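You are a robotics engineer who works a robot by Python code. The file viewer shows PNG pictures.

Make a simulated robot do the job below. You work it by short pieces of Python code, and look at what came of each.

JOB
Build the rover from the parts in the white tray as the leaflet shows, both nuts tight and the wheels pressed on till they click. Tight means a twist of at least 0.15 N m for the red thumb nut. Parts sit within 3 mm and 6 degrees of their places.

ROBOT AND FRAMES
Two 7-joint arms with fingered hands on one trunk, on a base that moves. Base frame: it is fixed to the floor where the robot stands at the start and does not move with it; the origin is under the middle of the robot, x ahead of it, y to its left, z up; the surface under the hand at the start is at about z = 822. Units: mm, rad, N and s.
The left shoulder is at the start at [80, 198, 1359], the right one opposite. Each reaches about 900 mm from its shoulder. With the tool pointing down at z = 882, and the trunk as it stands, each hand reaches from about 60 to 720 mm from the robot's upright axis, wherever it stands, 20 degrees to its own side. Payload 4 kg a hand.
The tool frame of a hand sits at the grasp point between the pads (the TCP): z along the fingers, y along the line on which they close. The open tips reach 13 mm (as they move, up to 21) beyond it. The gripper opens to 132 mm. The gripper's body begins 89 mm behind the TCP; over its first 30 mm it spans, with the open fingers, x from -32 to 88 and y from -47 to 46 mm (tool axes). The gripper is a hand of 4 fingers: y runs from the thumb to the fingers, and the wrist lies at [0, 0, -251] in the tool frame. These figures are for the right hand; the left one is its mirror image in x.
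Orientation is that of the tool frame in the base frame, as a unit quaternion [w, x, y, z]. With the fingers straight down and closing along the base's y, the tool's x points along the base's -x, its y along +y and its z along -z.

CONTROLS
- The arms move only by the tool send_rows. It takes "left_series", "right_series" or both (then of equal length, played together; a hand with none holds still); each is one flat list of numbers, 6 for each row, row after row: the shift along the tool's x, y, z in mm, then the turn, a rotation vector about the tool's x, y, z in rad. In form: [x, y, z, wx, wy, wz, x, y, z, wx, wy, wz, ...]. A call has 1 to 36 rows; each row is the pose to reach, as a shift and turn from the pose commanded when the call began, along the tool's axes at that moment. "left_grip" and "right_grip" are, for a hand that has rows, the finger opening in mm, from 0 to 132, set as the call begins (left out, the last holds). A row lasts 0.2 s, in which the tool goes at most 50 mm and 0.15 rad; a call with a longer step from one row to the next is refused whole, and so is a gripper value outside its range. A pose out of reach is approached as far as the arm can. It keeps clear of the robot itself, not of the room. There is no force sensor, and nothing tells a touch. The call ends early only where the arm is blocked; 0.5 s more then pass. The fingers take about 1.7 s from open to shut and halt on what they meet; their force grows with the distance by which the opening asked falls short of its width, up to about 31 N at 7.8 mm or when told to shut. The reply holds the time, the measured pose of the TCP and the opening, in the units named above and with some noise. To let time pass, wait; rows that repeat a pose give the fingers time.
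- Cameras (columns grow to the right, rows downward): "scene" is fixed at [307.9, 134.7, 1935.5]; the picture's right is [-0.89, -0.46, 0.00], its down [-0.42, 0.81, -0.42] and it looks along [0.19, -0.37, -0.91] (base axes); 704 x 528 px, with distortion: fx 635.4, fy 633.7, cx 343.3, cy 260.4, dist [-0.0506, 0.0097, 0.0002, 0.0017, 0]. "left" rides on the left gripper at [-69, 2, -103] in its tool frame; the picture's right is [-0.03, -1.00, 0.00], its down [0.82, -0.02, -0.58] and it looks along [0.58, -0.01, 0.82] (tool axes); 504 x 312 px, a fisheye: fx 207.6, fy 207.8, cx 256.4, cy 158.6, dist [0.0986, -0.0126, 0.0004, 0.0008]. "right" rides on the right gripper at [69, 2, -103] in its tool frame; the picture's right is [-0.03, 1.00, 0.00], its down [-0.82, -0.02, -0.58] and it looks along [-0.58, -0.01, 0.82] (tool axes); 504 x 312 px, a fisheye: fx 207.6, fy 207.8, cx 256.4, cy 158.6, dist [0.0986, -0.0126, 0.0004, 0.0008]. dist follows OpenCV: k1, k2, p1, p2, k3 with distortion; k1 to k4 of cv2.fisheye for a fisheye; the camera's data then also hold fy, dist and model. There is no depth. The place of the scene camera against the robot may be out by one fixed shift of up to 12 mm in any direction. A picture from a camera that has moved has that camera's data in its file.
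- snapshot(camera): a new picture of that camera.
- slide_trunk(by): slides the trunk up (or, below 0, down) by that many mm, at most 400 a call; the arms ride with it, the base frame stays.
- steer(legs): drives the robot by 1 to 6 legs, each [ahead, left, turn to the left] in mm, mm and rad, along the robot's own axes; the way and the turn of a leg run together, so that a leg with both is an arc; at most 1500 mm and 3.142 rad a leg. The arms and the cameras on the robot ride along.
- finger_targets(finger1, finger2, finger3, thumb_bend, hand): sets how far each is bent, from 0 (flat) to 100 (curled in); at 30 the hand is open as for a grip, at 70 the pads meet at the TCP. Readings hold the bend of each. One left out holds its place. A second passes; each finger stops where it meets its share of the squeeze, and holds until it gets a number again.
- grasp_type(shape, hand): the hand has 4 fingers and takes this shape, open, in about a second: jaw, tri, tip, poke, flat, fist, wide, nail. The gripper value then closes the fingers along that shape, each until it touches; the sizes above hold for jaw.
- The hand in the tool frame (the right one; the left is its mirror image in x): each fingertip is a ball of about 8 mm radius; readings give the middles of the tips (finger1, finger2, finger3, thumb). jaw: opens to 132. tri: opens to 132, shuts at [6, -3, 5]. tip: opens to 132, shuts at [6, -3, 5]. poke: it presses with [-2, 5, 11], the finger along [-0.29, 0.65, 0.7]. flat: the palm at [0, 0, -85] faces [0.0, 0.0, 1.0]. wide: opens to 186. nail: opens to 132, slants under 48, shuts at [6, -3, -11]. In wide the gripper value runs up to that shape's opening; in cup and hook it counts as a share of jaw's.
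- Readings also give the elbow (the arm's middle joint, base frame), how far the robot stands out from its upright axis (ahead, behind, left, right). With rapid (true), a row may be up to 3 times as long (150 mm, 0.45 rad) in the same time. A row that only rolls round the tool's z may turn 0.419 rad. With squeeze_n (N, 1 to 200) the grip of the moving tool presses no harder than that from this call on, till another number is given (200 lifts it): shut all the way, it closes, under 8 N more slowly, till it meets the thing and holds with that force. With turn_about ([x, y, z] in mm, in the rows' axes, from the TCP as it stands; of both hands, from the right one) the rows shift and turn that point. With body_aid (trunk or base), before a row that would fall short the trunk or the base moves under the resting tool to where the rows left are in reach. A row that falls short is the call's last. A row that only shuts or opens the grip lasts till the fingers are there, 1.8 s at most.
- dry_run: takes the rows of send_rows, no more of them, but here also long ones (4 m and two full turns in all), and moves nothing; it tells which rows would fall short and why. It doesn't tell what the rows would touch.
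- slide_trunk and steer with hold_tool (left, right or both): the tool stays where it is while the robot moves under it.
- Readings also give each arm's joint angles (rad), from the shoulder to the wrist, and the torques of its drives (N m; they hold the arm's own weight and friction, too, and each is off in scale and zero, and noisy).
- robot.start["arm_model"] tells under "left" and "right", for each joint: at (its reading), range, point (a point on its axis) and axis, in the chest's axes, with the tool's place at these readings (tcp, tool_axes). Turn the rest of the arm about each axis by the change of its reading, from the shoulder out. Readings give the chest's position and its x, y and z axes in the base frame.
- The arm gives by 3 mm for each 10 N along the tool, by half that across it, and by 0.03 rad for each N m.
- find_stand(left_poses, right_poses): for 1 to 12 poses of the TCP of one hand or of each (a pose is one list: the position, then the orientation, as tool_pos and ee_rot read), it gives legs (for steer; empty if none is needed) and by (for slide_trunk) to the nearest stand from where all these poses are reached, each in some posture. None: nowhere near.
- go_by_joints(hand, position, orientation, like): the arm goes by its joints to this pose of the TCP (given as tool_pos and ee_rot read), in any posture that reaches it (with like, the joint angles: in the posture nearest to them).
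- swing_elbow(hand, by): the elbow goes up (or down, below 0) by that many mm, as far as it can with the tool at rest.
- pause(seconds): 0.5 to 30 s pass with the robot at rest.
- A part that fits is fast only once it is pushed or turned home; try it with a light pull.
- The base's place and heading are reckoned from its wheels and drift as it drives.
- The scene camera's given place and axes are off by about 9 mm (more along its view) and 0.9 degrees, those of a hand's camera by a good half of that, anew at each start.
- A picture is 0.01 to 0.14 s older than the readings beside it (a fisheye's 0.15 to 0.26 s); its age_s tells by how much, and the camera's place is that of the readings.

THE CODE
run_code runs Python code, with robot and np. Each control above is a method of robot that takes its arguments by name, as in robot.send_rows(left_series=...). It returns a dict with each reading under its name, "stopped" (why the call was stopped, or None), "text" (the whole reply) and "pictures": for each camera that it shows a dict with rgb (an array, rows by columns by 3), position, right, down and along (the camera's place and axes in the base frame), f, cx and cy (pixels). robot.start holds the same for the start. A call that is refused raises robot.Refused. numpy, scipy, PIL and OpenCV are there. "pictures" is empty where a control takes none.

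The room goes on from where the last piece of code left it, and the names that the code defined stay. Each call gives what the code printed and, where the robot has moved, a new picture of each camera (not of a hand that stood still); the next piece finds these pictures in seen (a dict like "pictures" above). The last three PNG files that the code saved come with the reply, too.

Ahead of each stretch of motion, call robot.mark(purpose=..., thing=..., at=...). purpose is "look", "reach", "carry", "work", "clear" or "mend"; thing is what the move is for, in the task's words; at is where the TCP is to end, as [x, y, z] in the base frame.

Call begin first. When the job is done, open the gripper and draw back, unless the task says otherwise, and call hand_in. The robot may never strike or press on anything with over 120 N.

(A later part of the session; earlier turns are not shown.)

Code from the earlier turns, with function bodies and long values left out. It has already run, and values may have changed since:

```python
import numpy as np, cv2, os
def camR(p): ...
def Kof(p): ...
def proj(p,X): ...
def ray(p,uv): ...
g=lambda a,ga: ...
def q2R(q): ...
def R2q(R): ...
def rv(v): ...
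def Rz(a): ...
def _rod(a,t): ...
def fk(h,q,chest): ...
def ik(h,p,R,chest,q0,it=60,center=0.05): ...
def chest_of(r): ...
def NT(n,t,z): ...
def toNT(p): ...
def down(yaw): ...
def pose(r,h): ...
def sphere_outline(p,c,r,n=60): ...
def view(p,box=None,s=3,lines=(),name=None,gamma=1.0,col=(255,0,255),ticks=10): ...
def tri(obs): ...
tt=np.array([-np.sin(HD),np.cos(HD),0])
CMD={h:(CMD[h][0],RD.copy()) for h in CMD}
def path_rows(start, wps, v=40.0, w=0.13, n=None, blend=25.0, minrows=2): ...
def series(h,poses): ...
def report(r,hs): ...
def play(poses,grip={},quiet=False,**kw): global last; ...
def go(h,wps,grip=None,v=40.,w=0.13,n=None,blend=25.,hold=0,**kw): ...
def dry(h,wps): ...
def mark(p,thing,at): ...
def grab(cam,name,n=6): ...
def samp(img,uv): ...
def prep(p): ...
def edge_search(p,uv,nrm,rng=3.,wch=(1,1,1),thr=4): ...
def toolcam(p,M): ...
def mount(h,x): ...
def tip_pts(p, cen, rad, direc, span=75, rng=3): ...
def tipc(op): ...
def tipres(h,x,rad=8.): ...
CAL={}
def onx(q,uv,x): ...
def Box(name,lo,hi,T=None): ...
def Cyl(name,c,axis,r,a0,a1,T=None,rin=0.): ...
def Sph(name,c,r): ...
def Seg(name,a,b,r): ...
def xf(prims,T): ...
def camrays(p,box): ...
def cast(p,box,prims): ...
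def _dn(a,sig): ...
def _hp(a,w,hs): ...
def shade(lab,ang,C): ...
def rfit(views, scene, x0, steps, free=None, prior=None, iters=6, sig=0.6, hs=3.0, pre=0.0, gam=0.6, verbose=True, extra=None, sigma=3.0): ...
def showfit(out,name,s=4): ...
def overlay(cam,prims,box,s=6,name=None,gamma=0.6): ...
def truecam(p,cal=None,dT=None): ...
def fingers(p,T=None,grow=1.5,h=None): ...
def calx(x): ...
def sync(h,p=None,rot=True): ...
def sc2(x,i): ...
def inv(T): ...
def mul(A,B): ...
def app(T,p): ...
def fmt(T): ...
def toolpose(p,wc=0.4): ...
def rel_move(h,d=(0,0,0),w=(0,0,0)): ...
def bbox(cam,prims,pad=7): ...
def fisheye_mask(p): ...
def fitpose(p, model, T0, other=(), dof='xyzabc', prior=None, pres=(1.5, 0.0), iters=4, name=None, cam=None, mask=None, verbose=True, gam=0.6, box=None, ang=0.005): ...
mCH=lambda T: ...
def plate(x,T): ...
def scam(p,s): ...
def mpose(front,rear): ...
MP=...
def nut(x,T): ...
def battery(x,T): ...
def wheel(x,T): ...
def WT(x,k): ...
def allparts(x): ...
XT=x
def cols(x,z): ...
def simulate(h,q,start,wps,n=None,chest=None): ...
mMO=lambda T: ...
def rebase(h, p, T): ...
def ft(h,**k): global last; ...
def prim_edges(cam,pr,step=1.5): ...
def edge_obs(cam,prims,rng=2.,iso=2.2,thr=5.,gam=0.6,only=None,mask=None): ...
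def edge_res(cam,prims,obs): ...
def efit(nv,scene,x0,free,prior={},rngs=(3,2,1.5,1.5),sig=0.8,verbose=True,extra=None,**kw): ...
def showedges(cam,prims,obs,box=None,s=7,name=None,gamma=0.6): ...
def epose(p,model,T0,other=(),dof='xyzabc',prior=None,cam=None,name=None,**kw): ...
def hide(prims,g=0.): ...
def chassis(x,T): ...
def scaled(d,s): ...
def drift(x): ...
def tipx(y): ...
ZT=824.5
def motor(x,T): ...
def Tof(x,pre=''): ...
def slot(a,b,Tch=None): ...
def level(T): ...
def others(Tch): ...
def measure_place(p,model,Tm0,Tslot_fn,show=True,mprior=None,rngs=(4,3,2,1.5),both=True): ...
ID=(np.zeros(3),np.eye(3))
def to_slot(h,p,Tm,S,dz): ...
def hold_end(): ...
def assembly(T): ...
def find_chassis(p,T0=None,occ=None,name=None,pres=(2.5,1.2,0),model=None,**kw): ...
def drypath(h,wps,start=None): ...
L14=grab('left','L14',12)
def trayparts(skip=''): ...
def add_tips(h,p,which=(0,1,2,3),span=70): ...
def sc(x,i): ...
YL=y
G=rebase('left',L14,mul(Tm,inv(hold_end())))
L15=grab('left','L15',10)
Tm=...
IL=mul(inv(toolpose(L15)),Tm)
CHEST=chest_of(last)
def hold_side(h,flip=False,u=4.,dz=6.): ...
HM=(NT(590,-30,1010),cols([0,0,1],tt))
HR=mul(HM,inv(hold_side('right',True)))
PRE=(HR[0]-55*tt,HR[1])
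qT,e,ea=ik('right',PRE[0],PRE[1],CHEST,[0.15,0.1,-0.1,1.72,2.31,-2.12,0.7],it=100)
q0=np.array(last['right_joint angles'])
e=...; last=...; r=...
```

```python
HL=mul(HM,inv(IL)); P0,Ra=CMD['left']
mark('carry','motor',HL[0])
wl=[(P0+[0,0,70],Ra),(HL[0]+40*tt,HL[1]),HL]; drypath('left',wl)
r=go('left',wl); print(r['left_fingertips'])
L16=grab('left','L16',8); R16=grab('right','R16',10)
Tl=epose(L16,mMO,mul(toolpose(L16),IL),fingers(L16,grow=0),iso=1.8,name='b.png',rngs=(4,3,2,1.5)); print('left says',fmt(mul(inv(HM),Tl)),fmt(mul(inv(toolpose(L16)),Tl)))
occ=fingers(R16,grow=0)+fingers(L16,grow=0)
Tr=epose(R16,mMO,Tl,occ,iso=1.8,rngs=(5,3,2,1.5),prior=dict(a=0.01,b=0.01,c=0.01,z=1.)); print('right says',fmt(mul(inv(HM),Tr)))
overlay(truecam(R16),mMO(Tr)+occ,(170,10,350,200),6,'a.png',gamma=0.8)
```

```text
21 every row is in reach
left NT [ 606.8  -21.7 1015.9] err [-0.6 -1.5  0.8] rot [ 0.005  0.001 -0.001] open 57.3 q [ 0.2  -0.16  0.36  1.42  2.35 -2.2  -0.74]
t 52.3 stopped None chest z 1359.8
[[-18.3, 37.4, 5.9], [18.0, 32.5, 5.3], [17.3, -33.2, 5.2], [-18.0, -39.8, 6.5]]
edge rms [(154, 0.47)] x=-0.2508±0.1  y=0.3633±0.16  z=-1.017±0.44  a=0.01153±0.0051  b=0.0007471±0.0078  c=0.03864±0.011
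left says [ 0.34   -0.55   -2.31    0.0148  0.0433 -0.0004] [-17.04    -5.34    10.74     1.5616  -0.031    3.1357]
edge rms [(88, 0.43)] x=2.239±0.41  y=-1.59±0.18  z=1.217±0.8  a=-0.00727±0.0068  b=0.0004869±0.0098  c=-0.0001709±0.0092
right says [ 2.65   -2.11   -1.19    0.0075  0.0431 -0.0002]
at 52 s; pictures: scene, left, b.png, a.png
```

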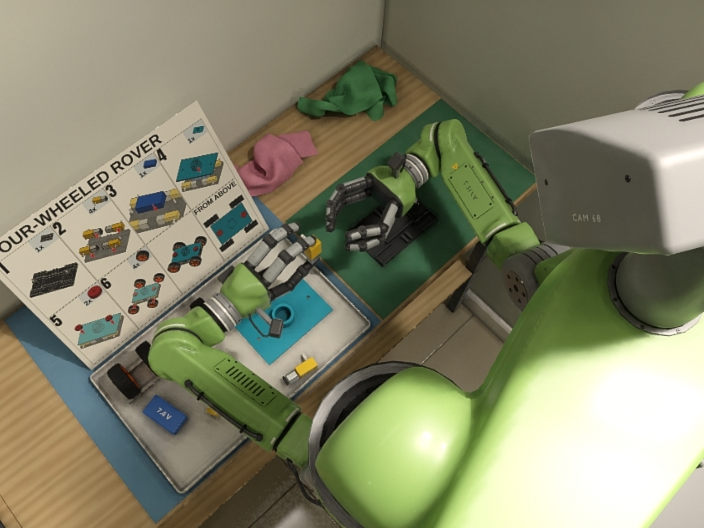

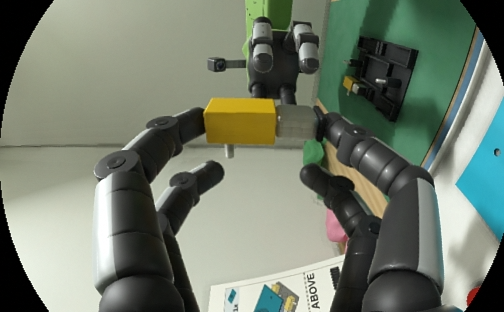

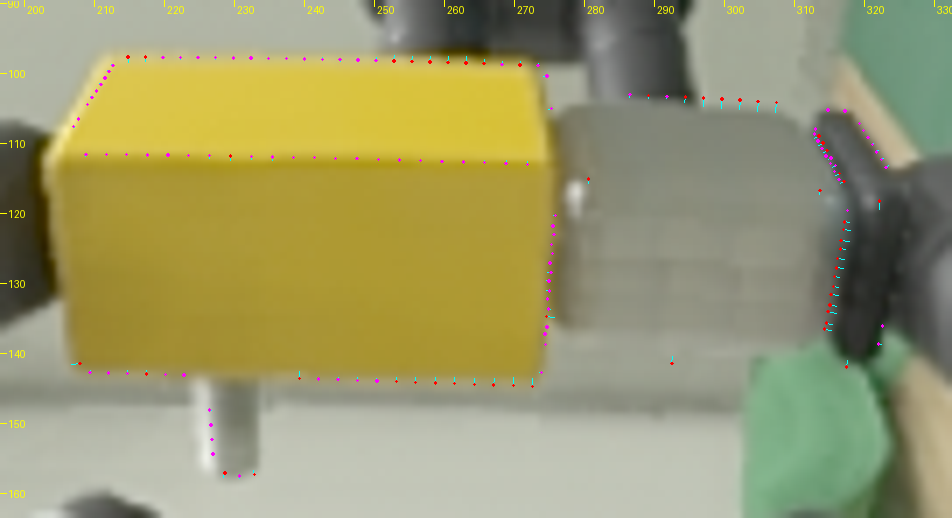

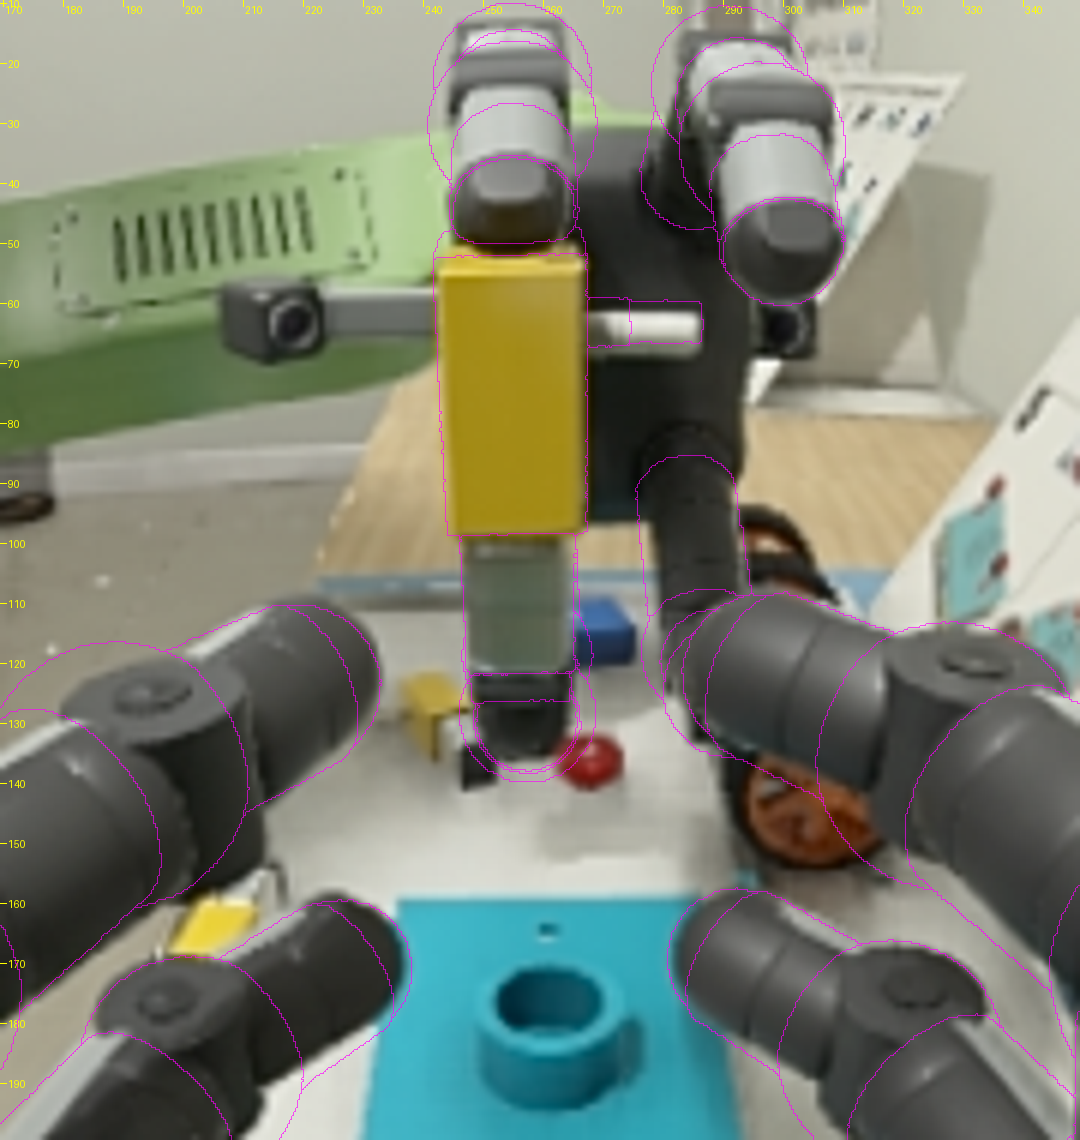

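```python
Tr=epose(R16,mMO,(Tr[0],mul(toolpose(L16),IL)[1]),occ,iso=1.8,rngs=(3,2,1.5),prior=dict(a=0.01,b=0.01,c=0.01,z=1.)); print(fmt(mul(inv(HM),Tr)))
G=rebase('right',R16,mul(Tr,inv(hold_side('right',True))))
mark('reach','motor',G[0])
r=go('right',[(G[0]-25*tt,G[1]),G],v=20)
R17=grab('right','R17',10); L17=grab('left','L17',8); occ=fingers(R17,grow=0)+fingers(L17,grow=0)
Tr=epose(R17,mMO,mul(toolpose(R17),hold_side('right',True)),occ,iso=1.8,rngs=(4,3,2,1.5),prior=dict(b=0.03,c=0.03),name='a.png'); print(fmt(mul(inv(toolpose(R17)),Tr)),fmt(hold_side('right',True)))
view(L17,(150,20,380,220),5,name='b.png',gamma=0.8)
```

```text
edge rms [(89, 0.44)] x=-0.6731±0.41  y=0.1065±0.18  z=1.218±0.85  a=-0.001013±0.0065  b=0.0003149±0.0097  c=0.001543±0.0094
[ 1.98   -2.      0.03    0.0023  0.0062 -0.0011]
right NT [588.5 -39.9 996.9] err [ 0.3 -0.1 -0.3] rot [-0.005  0.002 -0.002] open 29.8 q [ 0.17 -0.25  0.47  1.32  2.33 -2.17  0.73]
t 54.5 stopped None chest z 1359.8
edge rms [(101, 0.27)] x=-0.9171±0.22  y=0.09221±0.19  z=2.869±0.47  a=0.01102±0.0054  b=0.01287±0.014  c=0.00556±0.014
[13.08    0.09   13.87    0.0111  0.0055  0.0129] [14.  0. 11.  0.  0.  0.]
at 55 s; pictures: scene, right, a.png, b.png
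```

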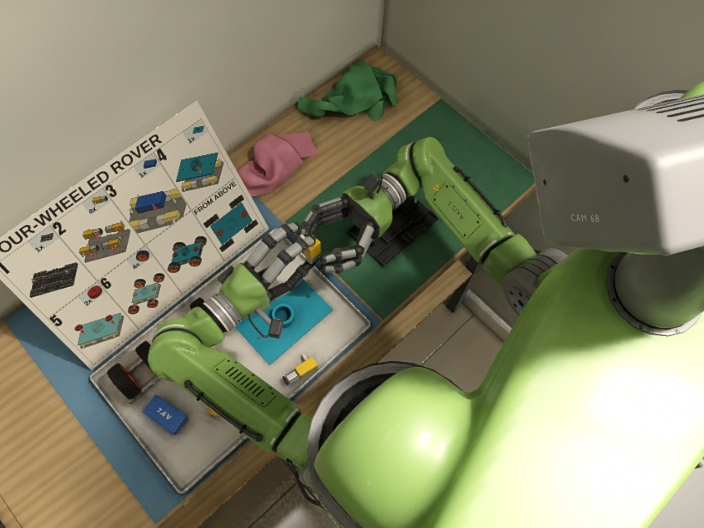

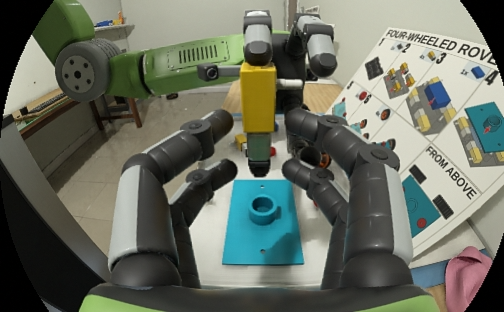

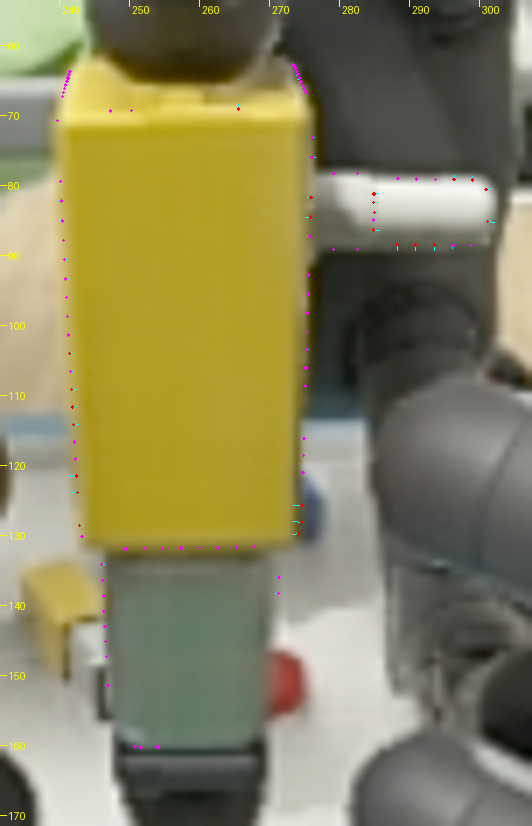

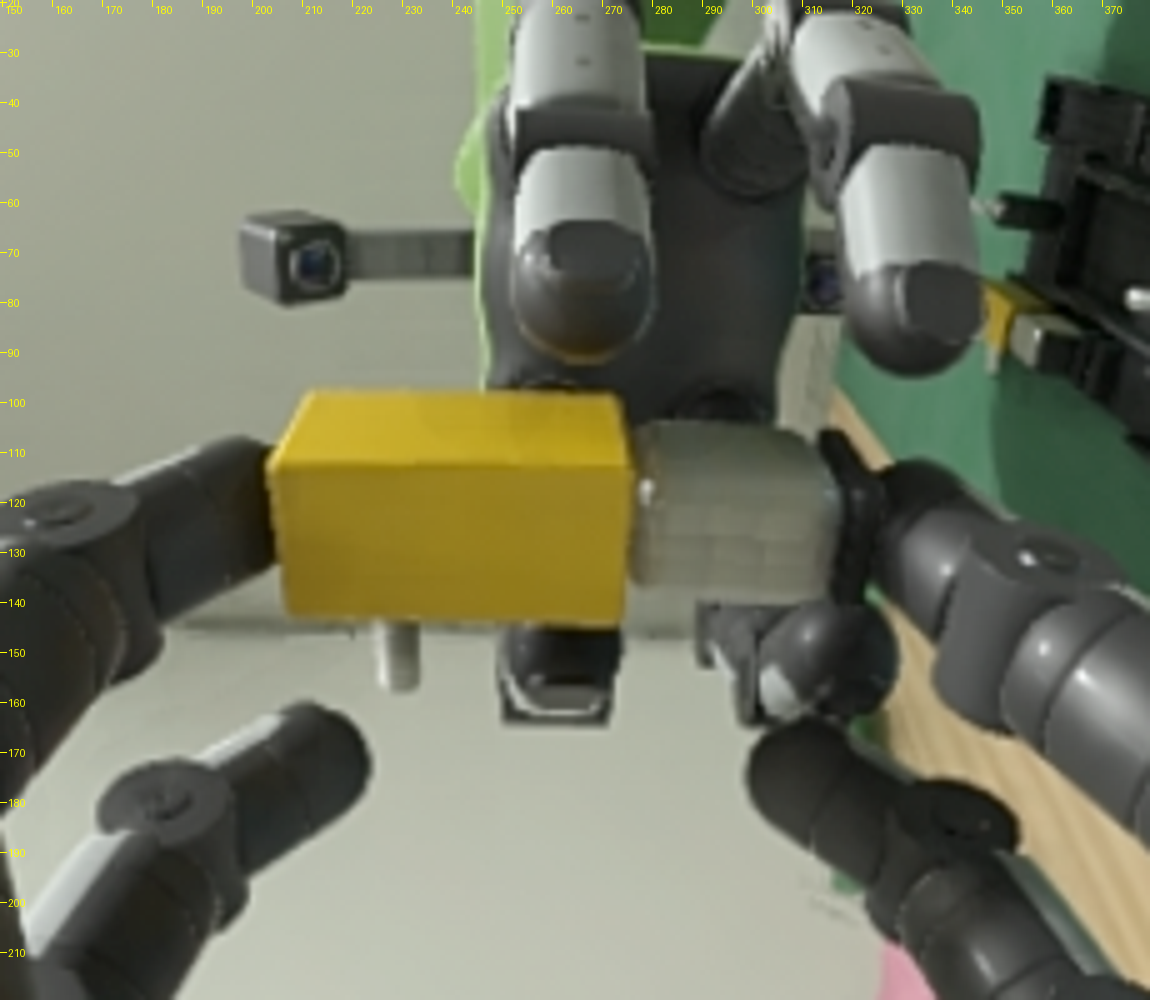

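```python
Tr2=fitpose(R17,mMO,Tr,fingers(R17,grow=0.5)+fingers(L17,grow=1),prior=dict(a=0.01,b=0.01,c=0.01),pres=(1,0),name='a.png'); print(fmt(mul(inv(toolpose(R17)),Tr2)))
cl=truecam(L17); Tl=mul(toolpose(L17),IL)
for i,t in enumerate(np.array(R17['r']['right_fingertips'])):
    X=app(mul(Tl,inv(mul(inv(toolpose(R17)),Tr2))),[18*np.sign(t[0]),t[1],5]); print(i,app(inv(Tl),X).round(1),proj(cl,X).round(1))
print('seen: near holding ball (266,78), near idle ball (332.5,80), far idle (315,151)')
for uv,ym in(((266,77.7),-23),((332.5,80.3),-23),((315.5,151.5),23)):
    q=toolcam(L17,mul(inv(Tl),(cl['position'],camR(cl)))); d=ray(q,uv)[0]; print((q['position']+d*(ym-q['position'][1])/d[1]).round(1))
```

```text
rms [15.4] laststep 0.41 x=-0.1769±0.038  y=0.1486±0.042  z=1.51±0.084  a=-0.006534±0.00097  b=0.00376±0.0022  c=0.04682±0.0015
[12.91    0.22   15.38    0.0052  0.0524  0.0165]
0 [  5.7  22.7 -10.5] [261.7 144.9]
1 [-30.2  22.7 -12.4] [313.4 145. ]
2 [-30.4 -23.  -11.6] [326.6  79.7]
3 [  5.5 -23.5  -9.7] [265.8  75.6]
seen: near holding ball (266,78), near idle ball (332.5,80), far idle (315,151)
[  5.5 -23.   -6.7]
[-34.1 -23.  -11.4]
[-29.9  23.   -4.6]
at 55 s; pictures: a.png
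```

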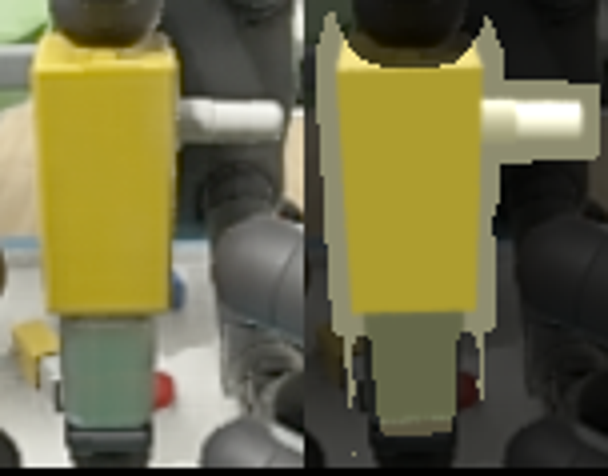

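```python
T1=rel_move('right',(-0.6,0.1,2.6))
r=play({'right':[T1]*2},quiet=True)
r=play({'right':[T1]*4},{'right':13},squeeze_n=14); print(r['right_fingertips'],r['left_fingertips'])
R18=grab('right','R18',10); L18=grab('left','L18',8)
view(R18,(170,20,350,200),6,name='a.png',gamma=0.8); view(L18,(150,20,380,220),5,name='b.png',gamma=0.8)
```

```text
right NT [588.6 -36.9 996. ] err [ 0.2  0.3 -0.6] rot [-0.003 -0.002 -0.004] open 17.0 q [ 0.16 -0.25  0.47  1.33  2.32 -2.15  0.71]
t 57.4 stopped None chest z 1359.8
[[17.2, 14.7, 4.3], [-18.2, 11.2, 3.1], [-18.0, -11.7, 3.0], [19.6, -15.2, 3.7]] [[-17.9, 37.5, 4.9], [17.8, 33.3, 5.1], [18.1, -33.0, 5.0], [-17.9, -38.2, 5.1]]
at 57 s; pictures: scene, right, a.png, b.png
```

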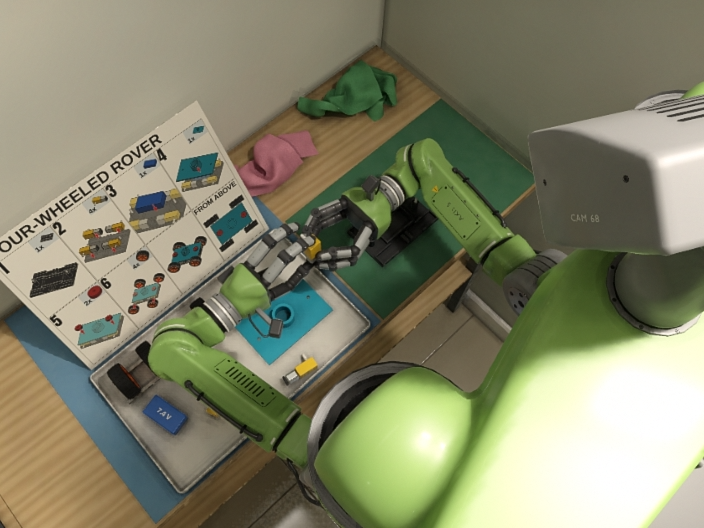

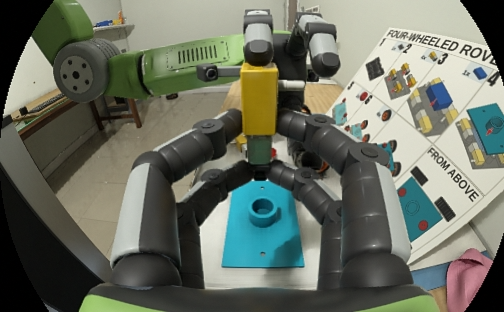

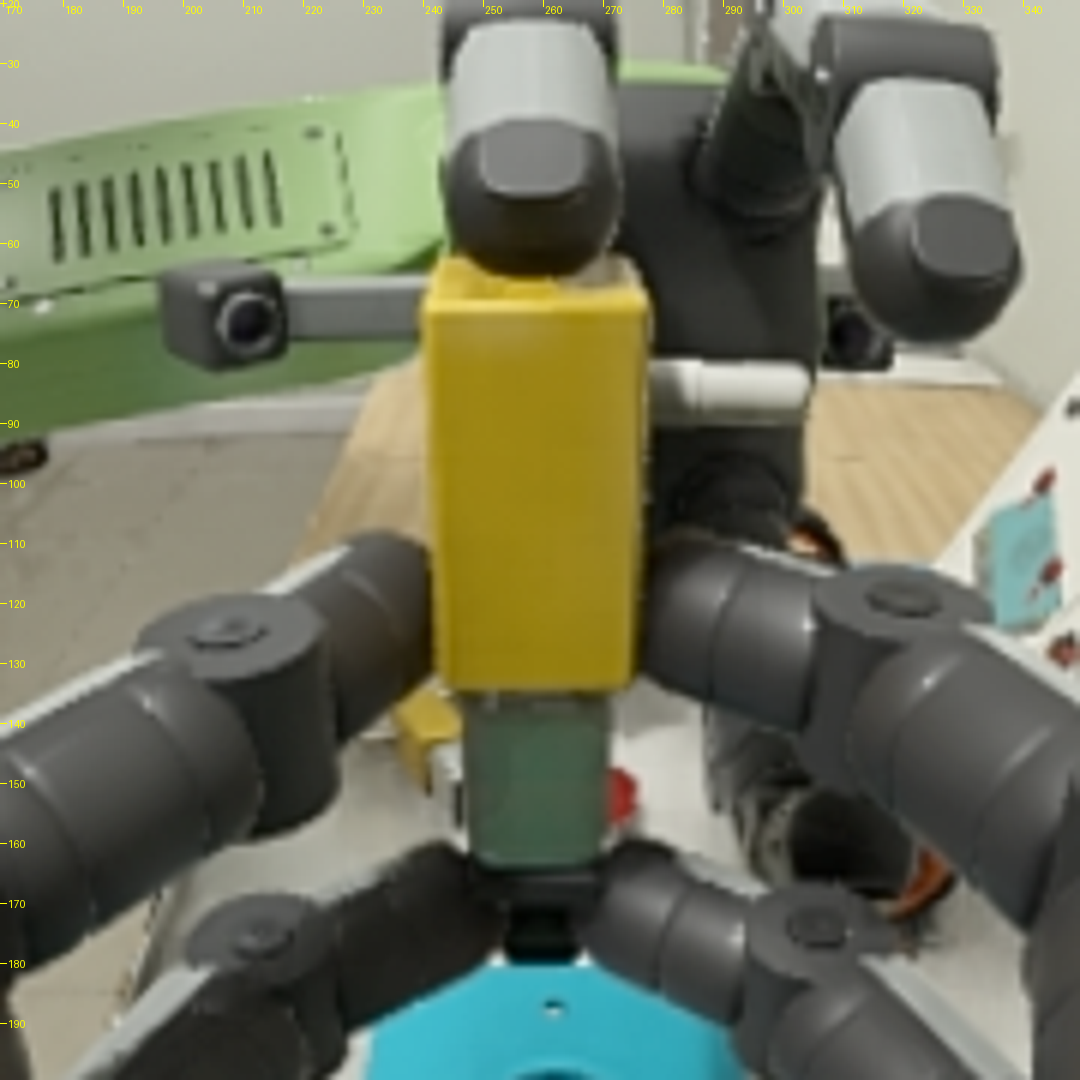

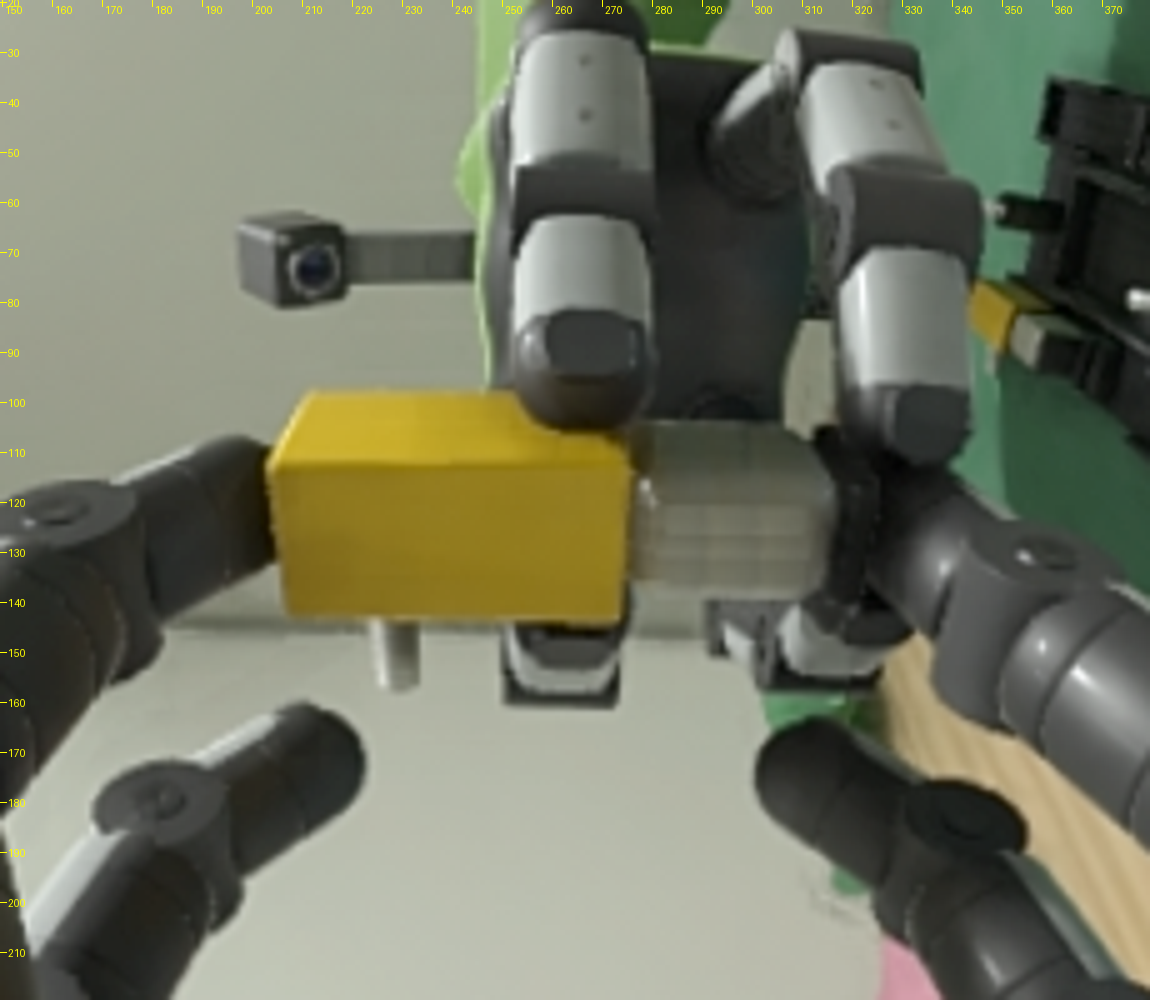

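```python
IH=(np.array([13.3,0.1,11.3]),np.eye(3))
S=slot(1,-1); G=mul(S,inv(IH)); GD=mul(MP['D'],inv(hold_end())); hovD=(GD[0]+[0,0,50],GD[1])
PR,RR=CMD['right']; PLf,RL=CMD['left']
wr=[(PR-25*tt,RR),(np.r_[G[0][:2],905],G[1]),(G[0]+[0,0,13],G[1])]
wl=[(PLf+50*tt,RL),hovD]
drypath('right',wr); drypath('left',wl+[GD])
mark('carry','motor',G[0])
r=play({'left':[CMD['left']]*2},{'left':80},quiet=True); print(r['right_fingertips'],r['left_fingertips'])
R19=grab('right','R19',6); view(R19,(170,20,350,200),6,name='a.png',gamma=0.8)
```

```text
16 every row is in reach
17 every row is in reach
[[17.2, 14.7, 4.3], [-17.9, 8.1, 3.0], [-17.4, -8.2, 1.8], [18.6, -14.9, 5.4]] [[-17.8, 48.5, 6.9], [18.6, 47.5, 5.2], [18.3, -46.9, 5.7], [-17.9, -48.4, 4.8]]
at 59 s; pictures: scene, right, left, a.png
```

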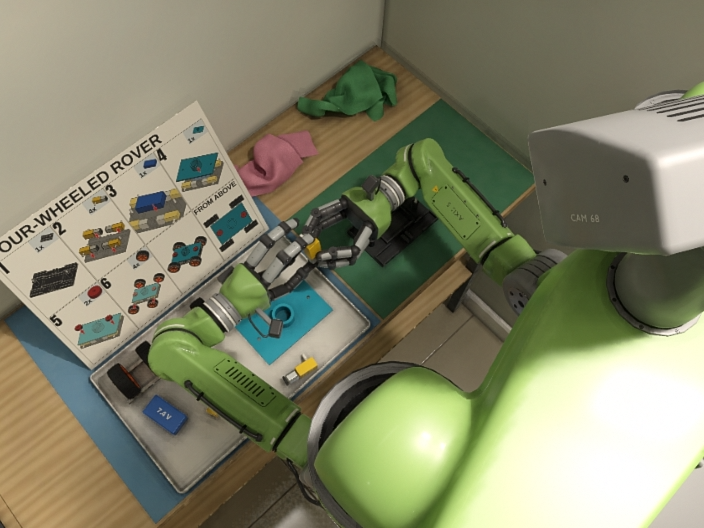

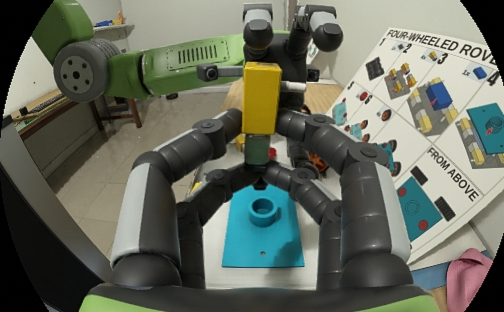

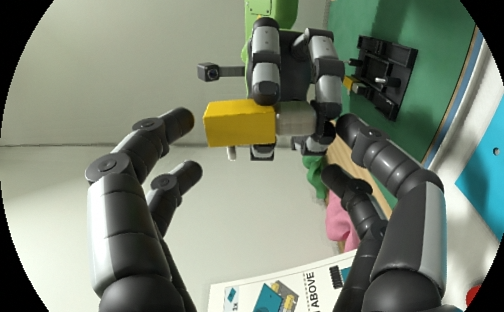

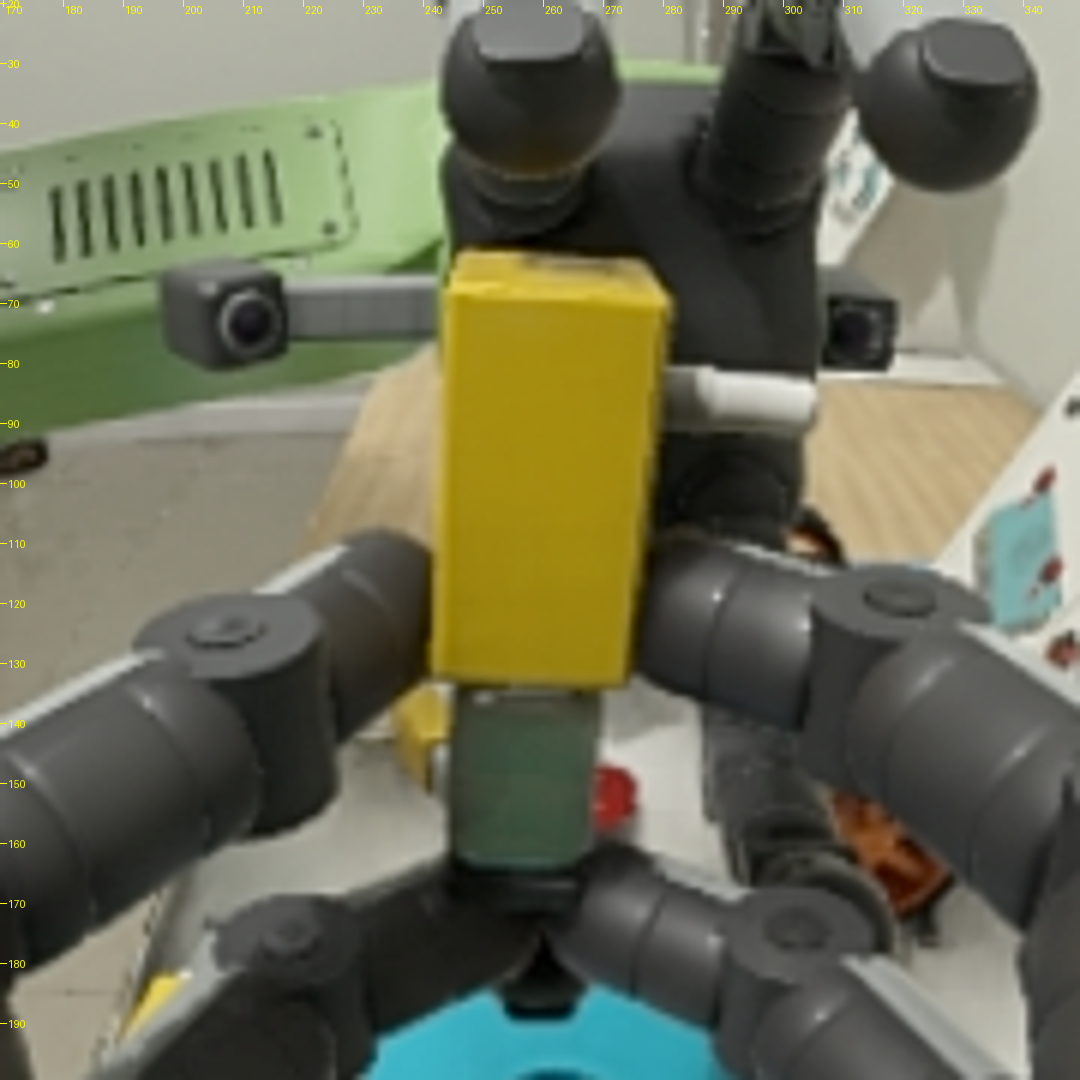

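```python
def both(wr,wl,grip={},vr=40,vl=40,**kw):
    a=path_rows(CMD['right'],wr,v=vr); b=path_rows(CMD['left'],wl,v=vl); N=max(len(a),len(b))
    return play({'right':path_rows(CMD['right'],wr,v=vr,n=N),'left':path_rows(CMD['left'],wl,v=vl,n=N)},grip,**kw)
Tr=epose(R19,mMO,mul(toolpose(R19),(np.array([14.,0,11]),Rz(0.05))),fingers(R19,grow=0),iso=1.8,rngs=(4,3,2,1.5),prior=dict(b=0.05,c=0.05)); IH=mul(inv(toolpose(R19)),Tr); print(fmt(IH))
IHs=(IH[0],Rz(fmt(IH)[3])); G=mul(S,inv(IHs))
wr=[(PR-25*tt,RR),(np.r_[G[0][:2],905],G[1]),(G[0]+[0,0,13],G[1])]
r=both(wr,wl); print(r['right_fingertips'])
R20=grab('right','R20',12); L20=grab('left','L20',10)
Tm,Tch=measure_place(R20,mMO,mul(toolpose(R20),IH),slot(1,-1,ID)); print(fmt(mul(inv(toolpose(R20)),Tm)))
```

```text
edge rms [(119, 0.34)] x=-0.04394±0.15  y=-0.3652±0.17  z=-2.407±0.38  a=0.03699±0.0048  b=0.03331±0.016  c=-0.003476±0.0082
[13.97   -0.37    8.59    0.0869 -0.0041  0.0332]
right NT [ 628.7 -216.6  857.6] err [0.1 0.  0. ] rot [ 0.003 -0.     0.001] open 15.7 q [-0.05 -0.04  0.28  1.66  0.96 -2.46  0.93]
left NT [512.7  91.9 893.7] err [ 0.8 -2.6  0.2] rot [-0.002 -0.006  0.   ] open 80.5 q [-0.26 -0.45  0.47  2.    1.16 -2.71 -0.34]
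t 62.8 stopped None chest z 1363.9
[[17.2, 14.7, 4.3], [-17.2, 6.7, 2.6], [-17.5, -8.0, 3.4], [18.7, -15.1, 4.3]]
edge chassis [ 477.92   -416.96    821.31      1.2192   -0.0011   -0.0001] part in slot [ -0.56    -0.16   -13.9      0.0269  -0.0446  -0.0332]
render chassis [ 478.07   -416.87    821.58      1.2193   -0.        0.0006] part in slot [ -0.73    -0.29   -13.69     0.027   -0.0436  -0.0338]
[14.46   -0.42    7.66    0.1114 -0.0474 -0.0336]
at 63 s; pictures: scene, right, left, a.png
```

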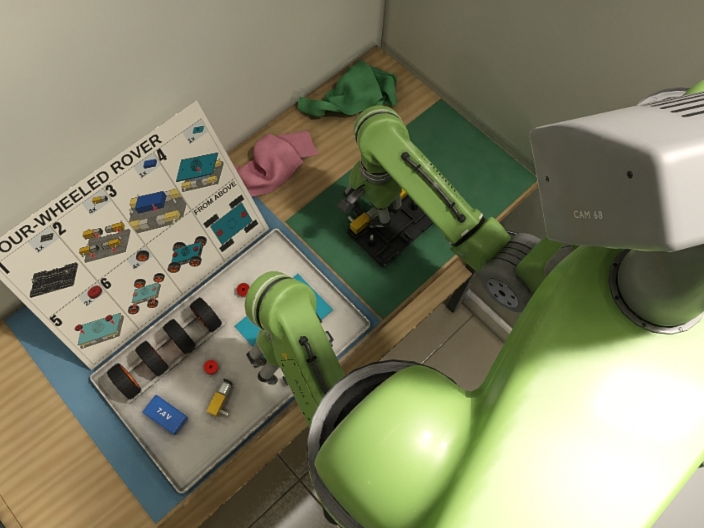

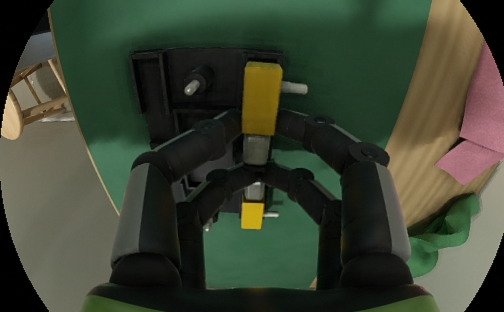

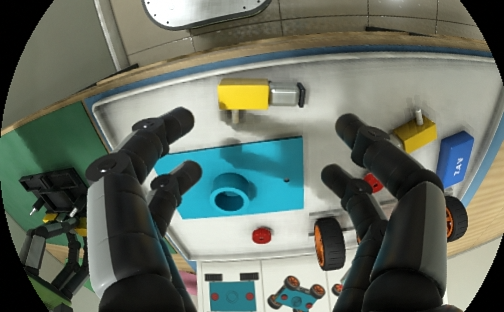

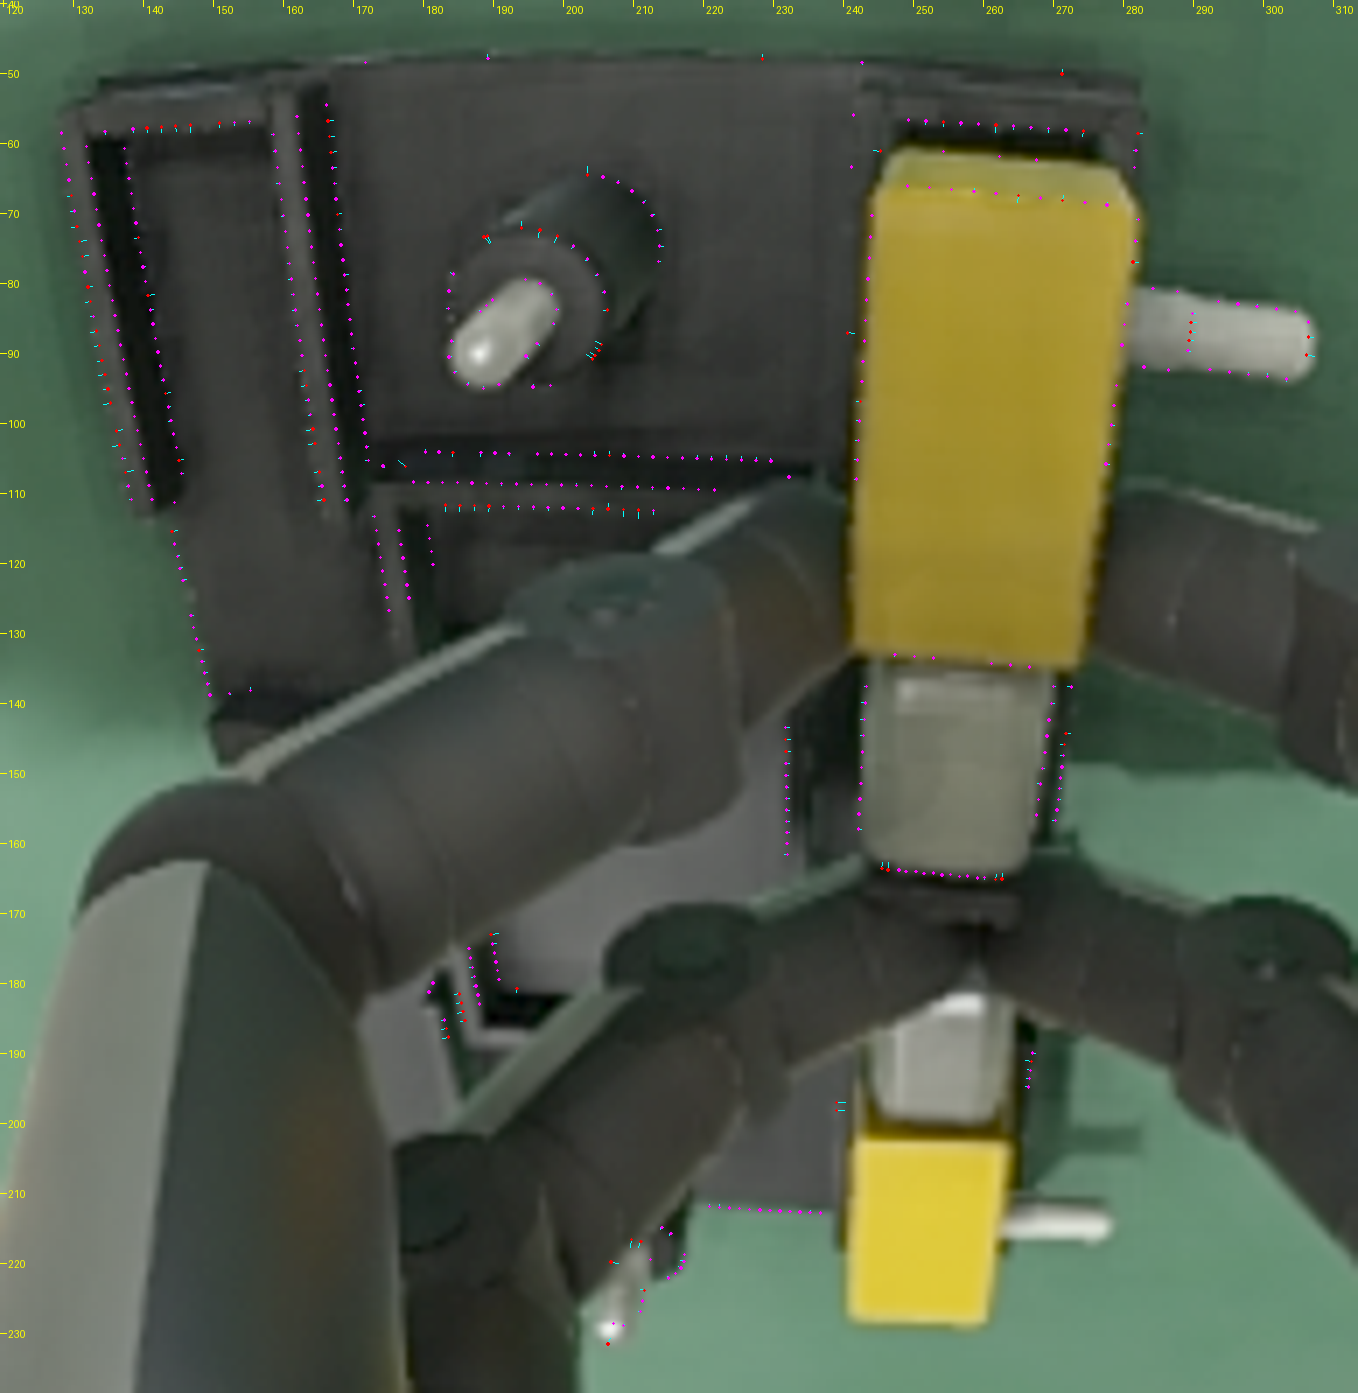

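```python
S=slot(1,-1,Tch); G1,IH=to_slot('right',R20,Tm,S,9.)
r=go('right',G1,n=3,hold=1)
R21=grab('right','R21',12)
Tm,Tch=measure_place(R21,mMO,mul(toolpose(R21),IH),slot(1,-1,ID)); print(fmt(mul(inv(toolpose(R21)),Tm)))
```

```text
right NT [ 630.1 -216.   853.5] err [0.6 0.2 1.4] rot [ 0.002  0.001 -0.004] open 16.4 q [-0.02 -0.01  0.28  1.62  1.01 -2.48  0.91]
t 63.8 stopped None chest z 1363.9
edge chassis [ 478.93   -416.07    822.96      1.2179   -0.0048    0.002 ] part in slot [-0.81   -0.62   -7.67    0.0171  0.0047  0.0292]
render chassis [ 478.95   -416.29    823.13      1.219    -0.0019    0.003 ] part in slot [-0.71   -0.69   -7.63    0.0182  0.0075  0.0283]
[14.51   -0.68    7.96    0.1247 -0.0358 -0.0044]
at 64 s; pictures: scene, right, a.png
```

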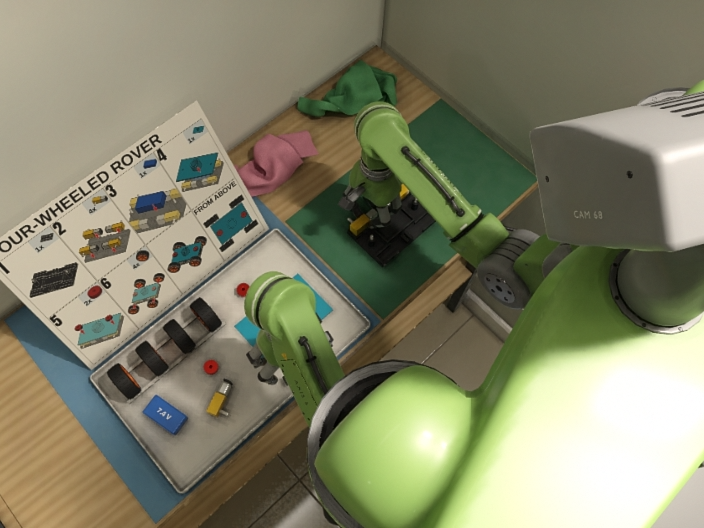

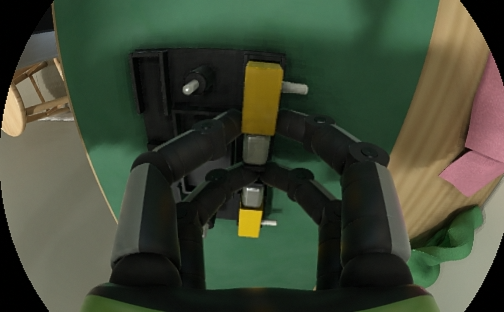

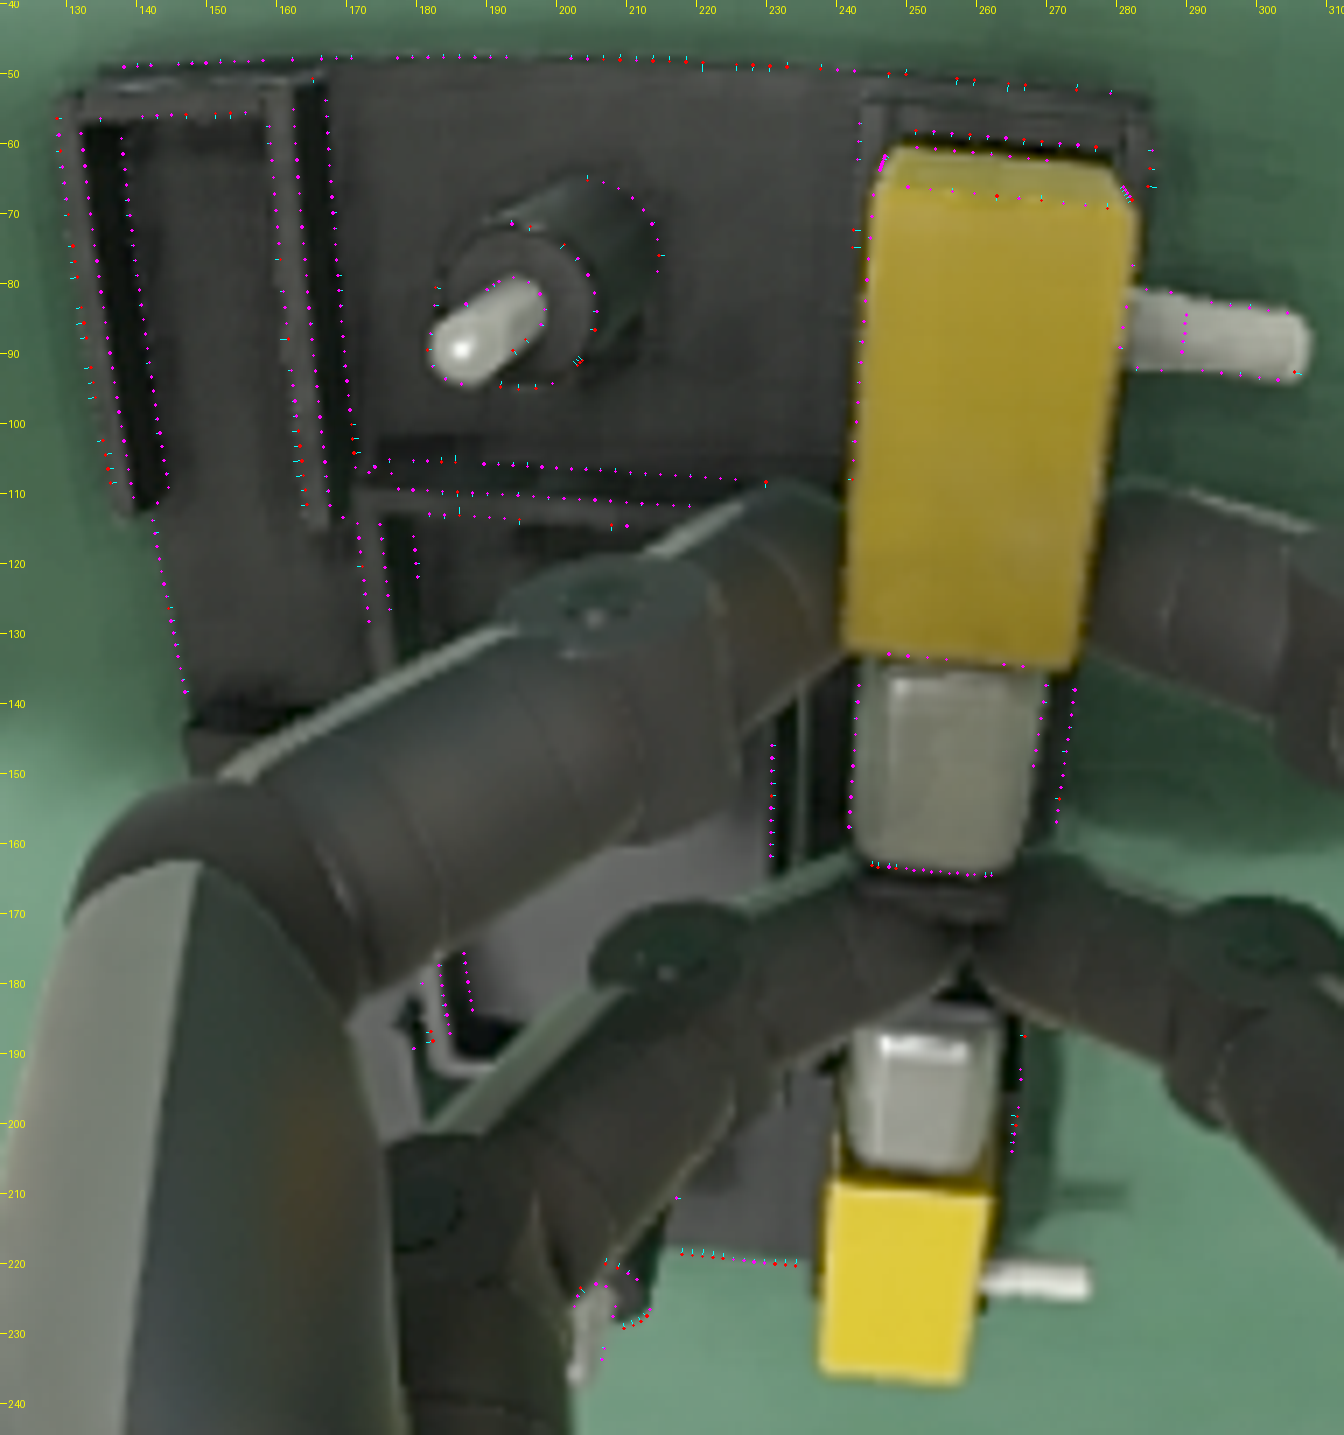

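```python
Tm2=mul(Tm,(np.zeros(3),rv([-0.012,0,0.004])))
S=slot(1,-1,Tch); G1,IH=to_slot('right',R21,Tm2,S,7.8); G2,_=to_slot('right',R21,Tm2,S,0.3)
ps=[G1,G1]+[(G1[0]+(G2[0]-G1[0])*f,G2[1]) for f in(0.3,0.7,1)]
r=play({'right':ps}); print(r['right_fingertips'])
R22=grab('right','R22',12)
Tm,Tch=measure_place(R22,mMO,mul(toolpose(R22),IH),slot(1,-1,ID)); print(fmt(mul(inv(toolpose(R22)),Tm)))
```

```text
right NT [ 630.1 -216.   846.4] err [-0.2 -0.6  1.5] rot [ 0.004 -0.003  0.001] open 16.0 q [-0.03 -0.01  0.26  1.63  0.97 -2.42  0.84]
t 65.3 stopped None chest z 1364.7
[[18.1, 14.9, 2.7], [-17.2, 6.7, 2.6], [-17.5, -8.0, 3.4], [18.9, -14.6, 3.9]]
edge chassis [ 478.51   -416.43    821.58      1.2203   -0.0024    0.    ] part in slot [-0.56   -0.     -2.92   -0.0048  0.0525 -0.0028]
render chassis [ 478.52   -416.6     821.65      1.2215   -0.0007    0.0015] part in slot [-0.48   -0.05   -2.98   -0.0037  0.0542 -0.0043]
[14.41   -0.73    7.6     0.1273  0.012  -0.0196]
at 65 s; pictures: scene, right, a.png
```

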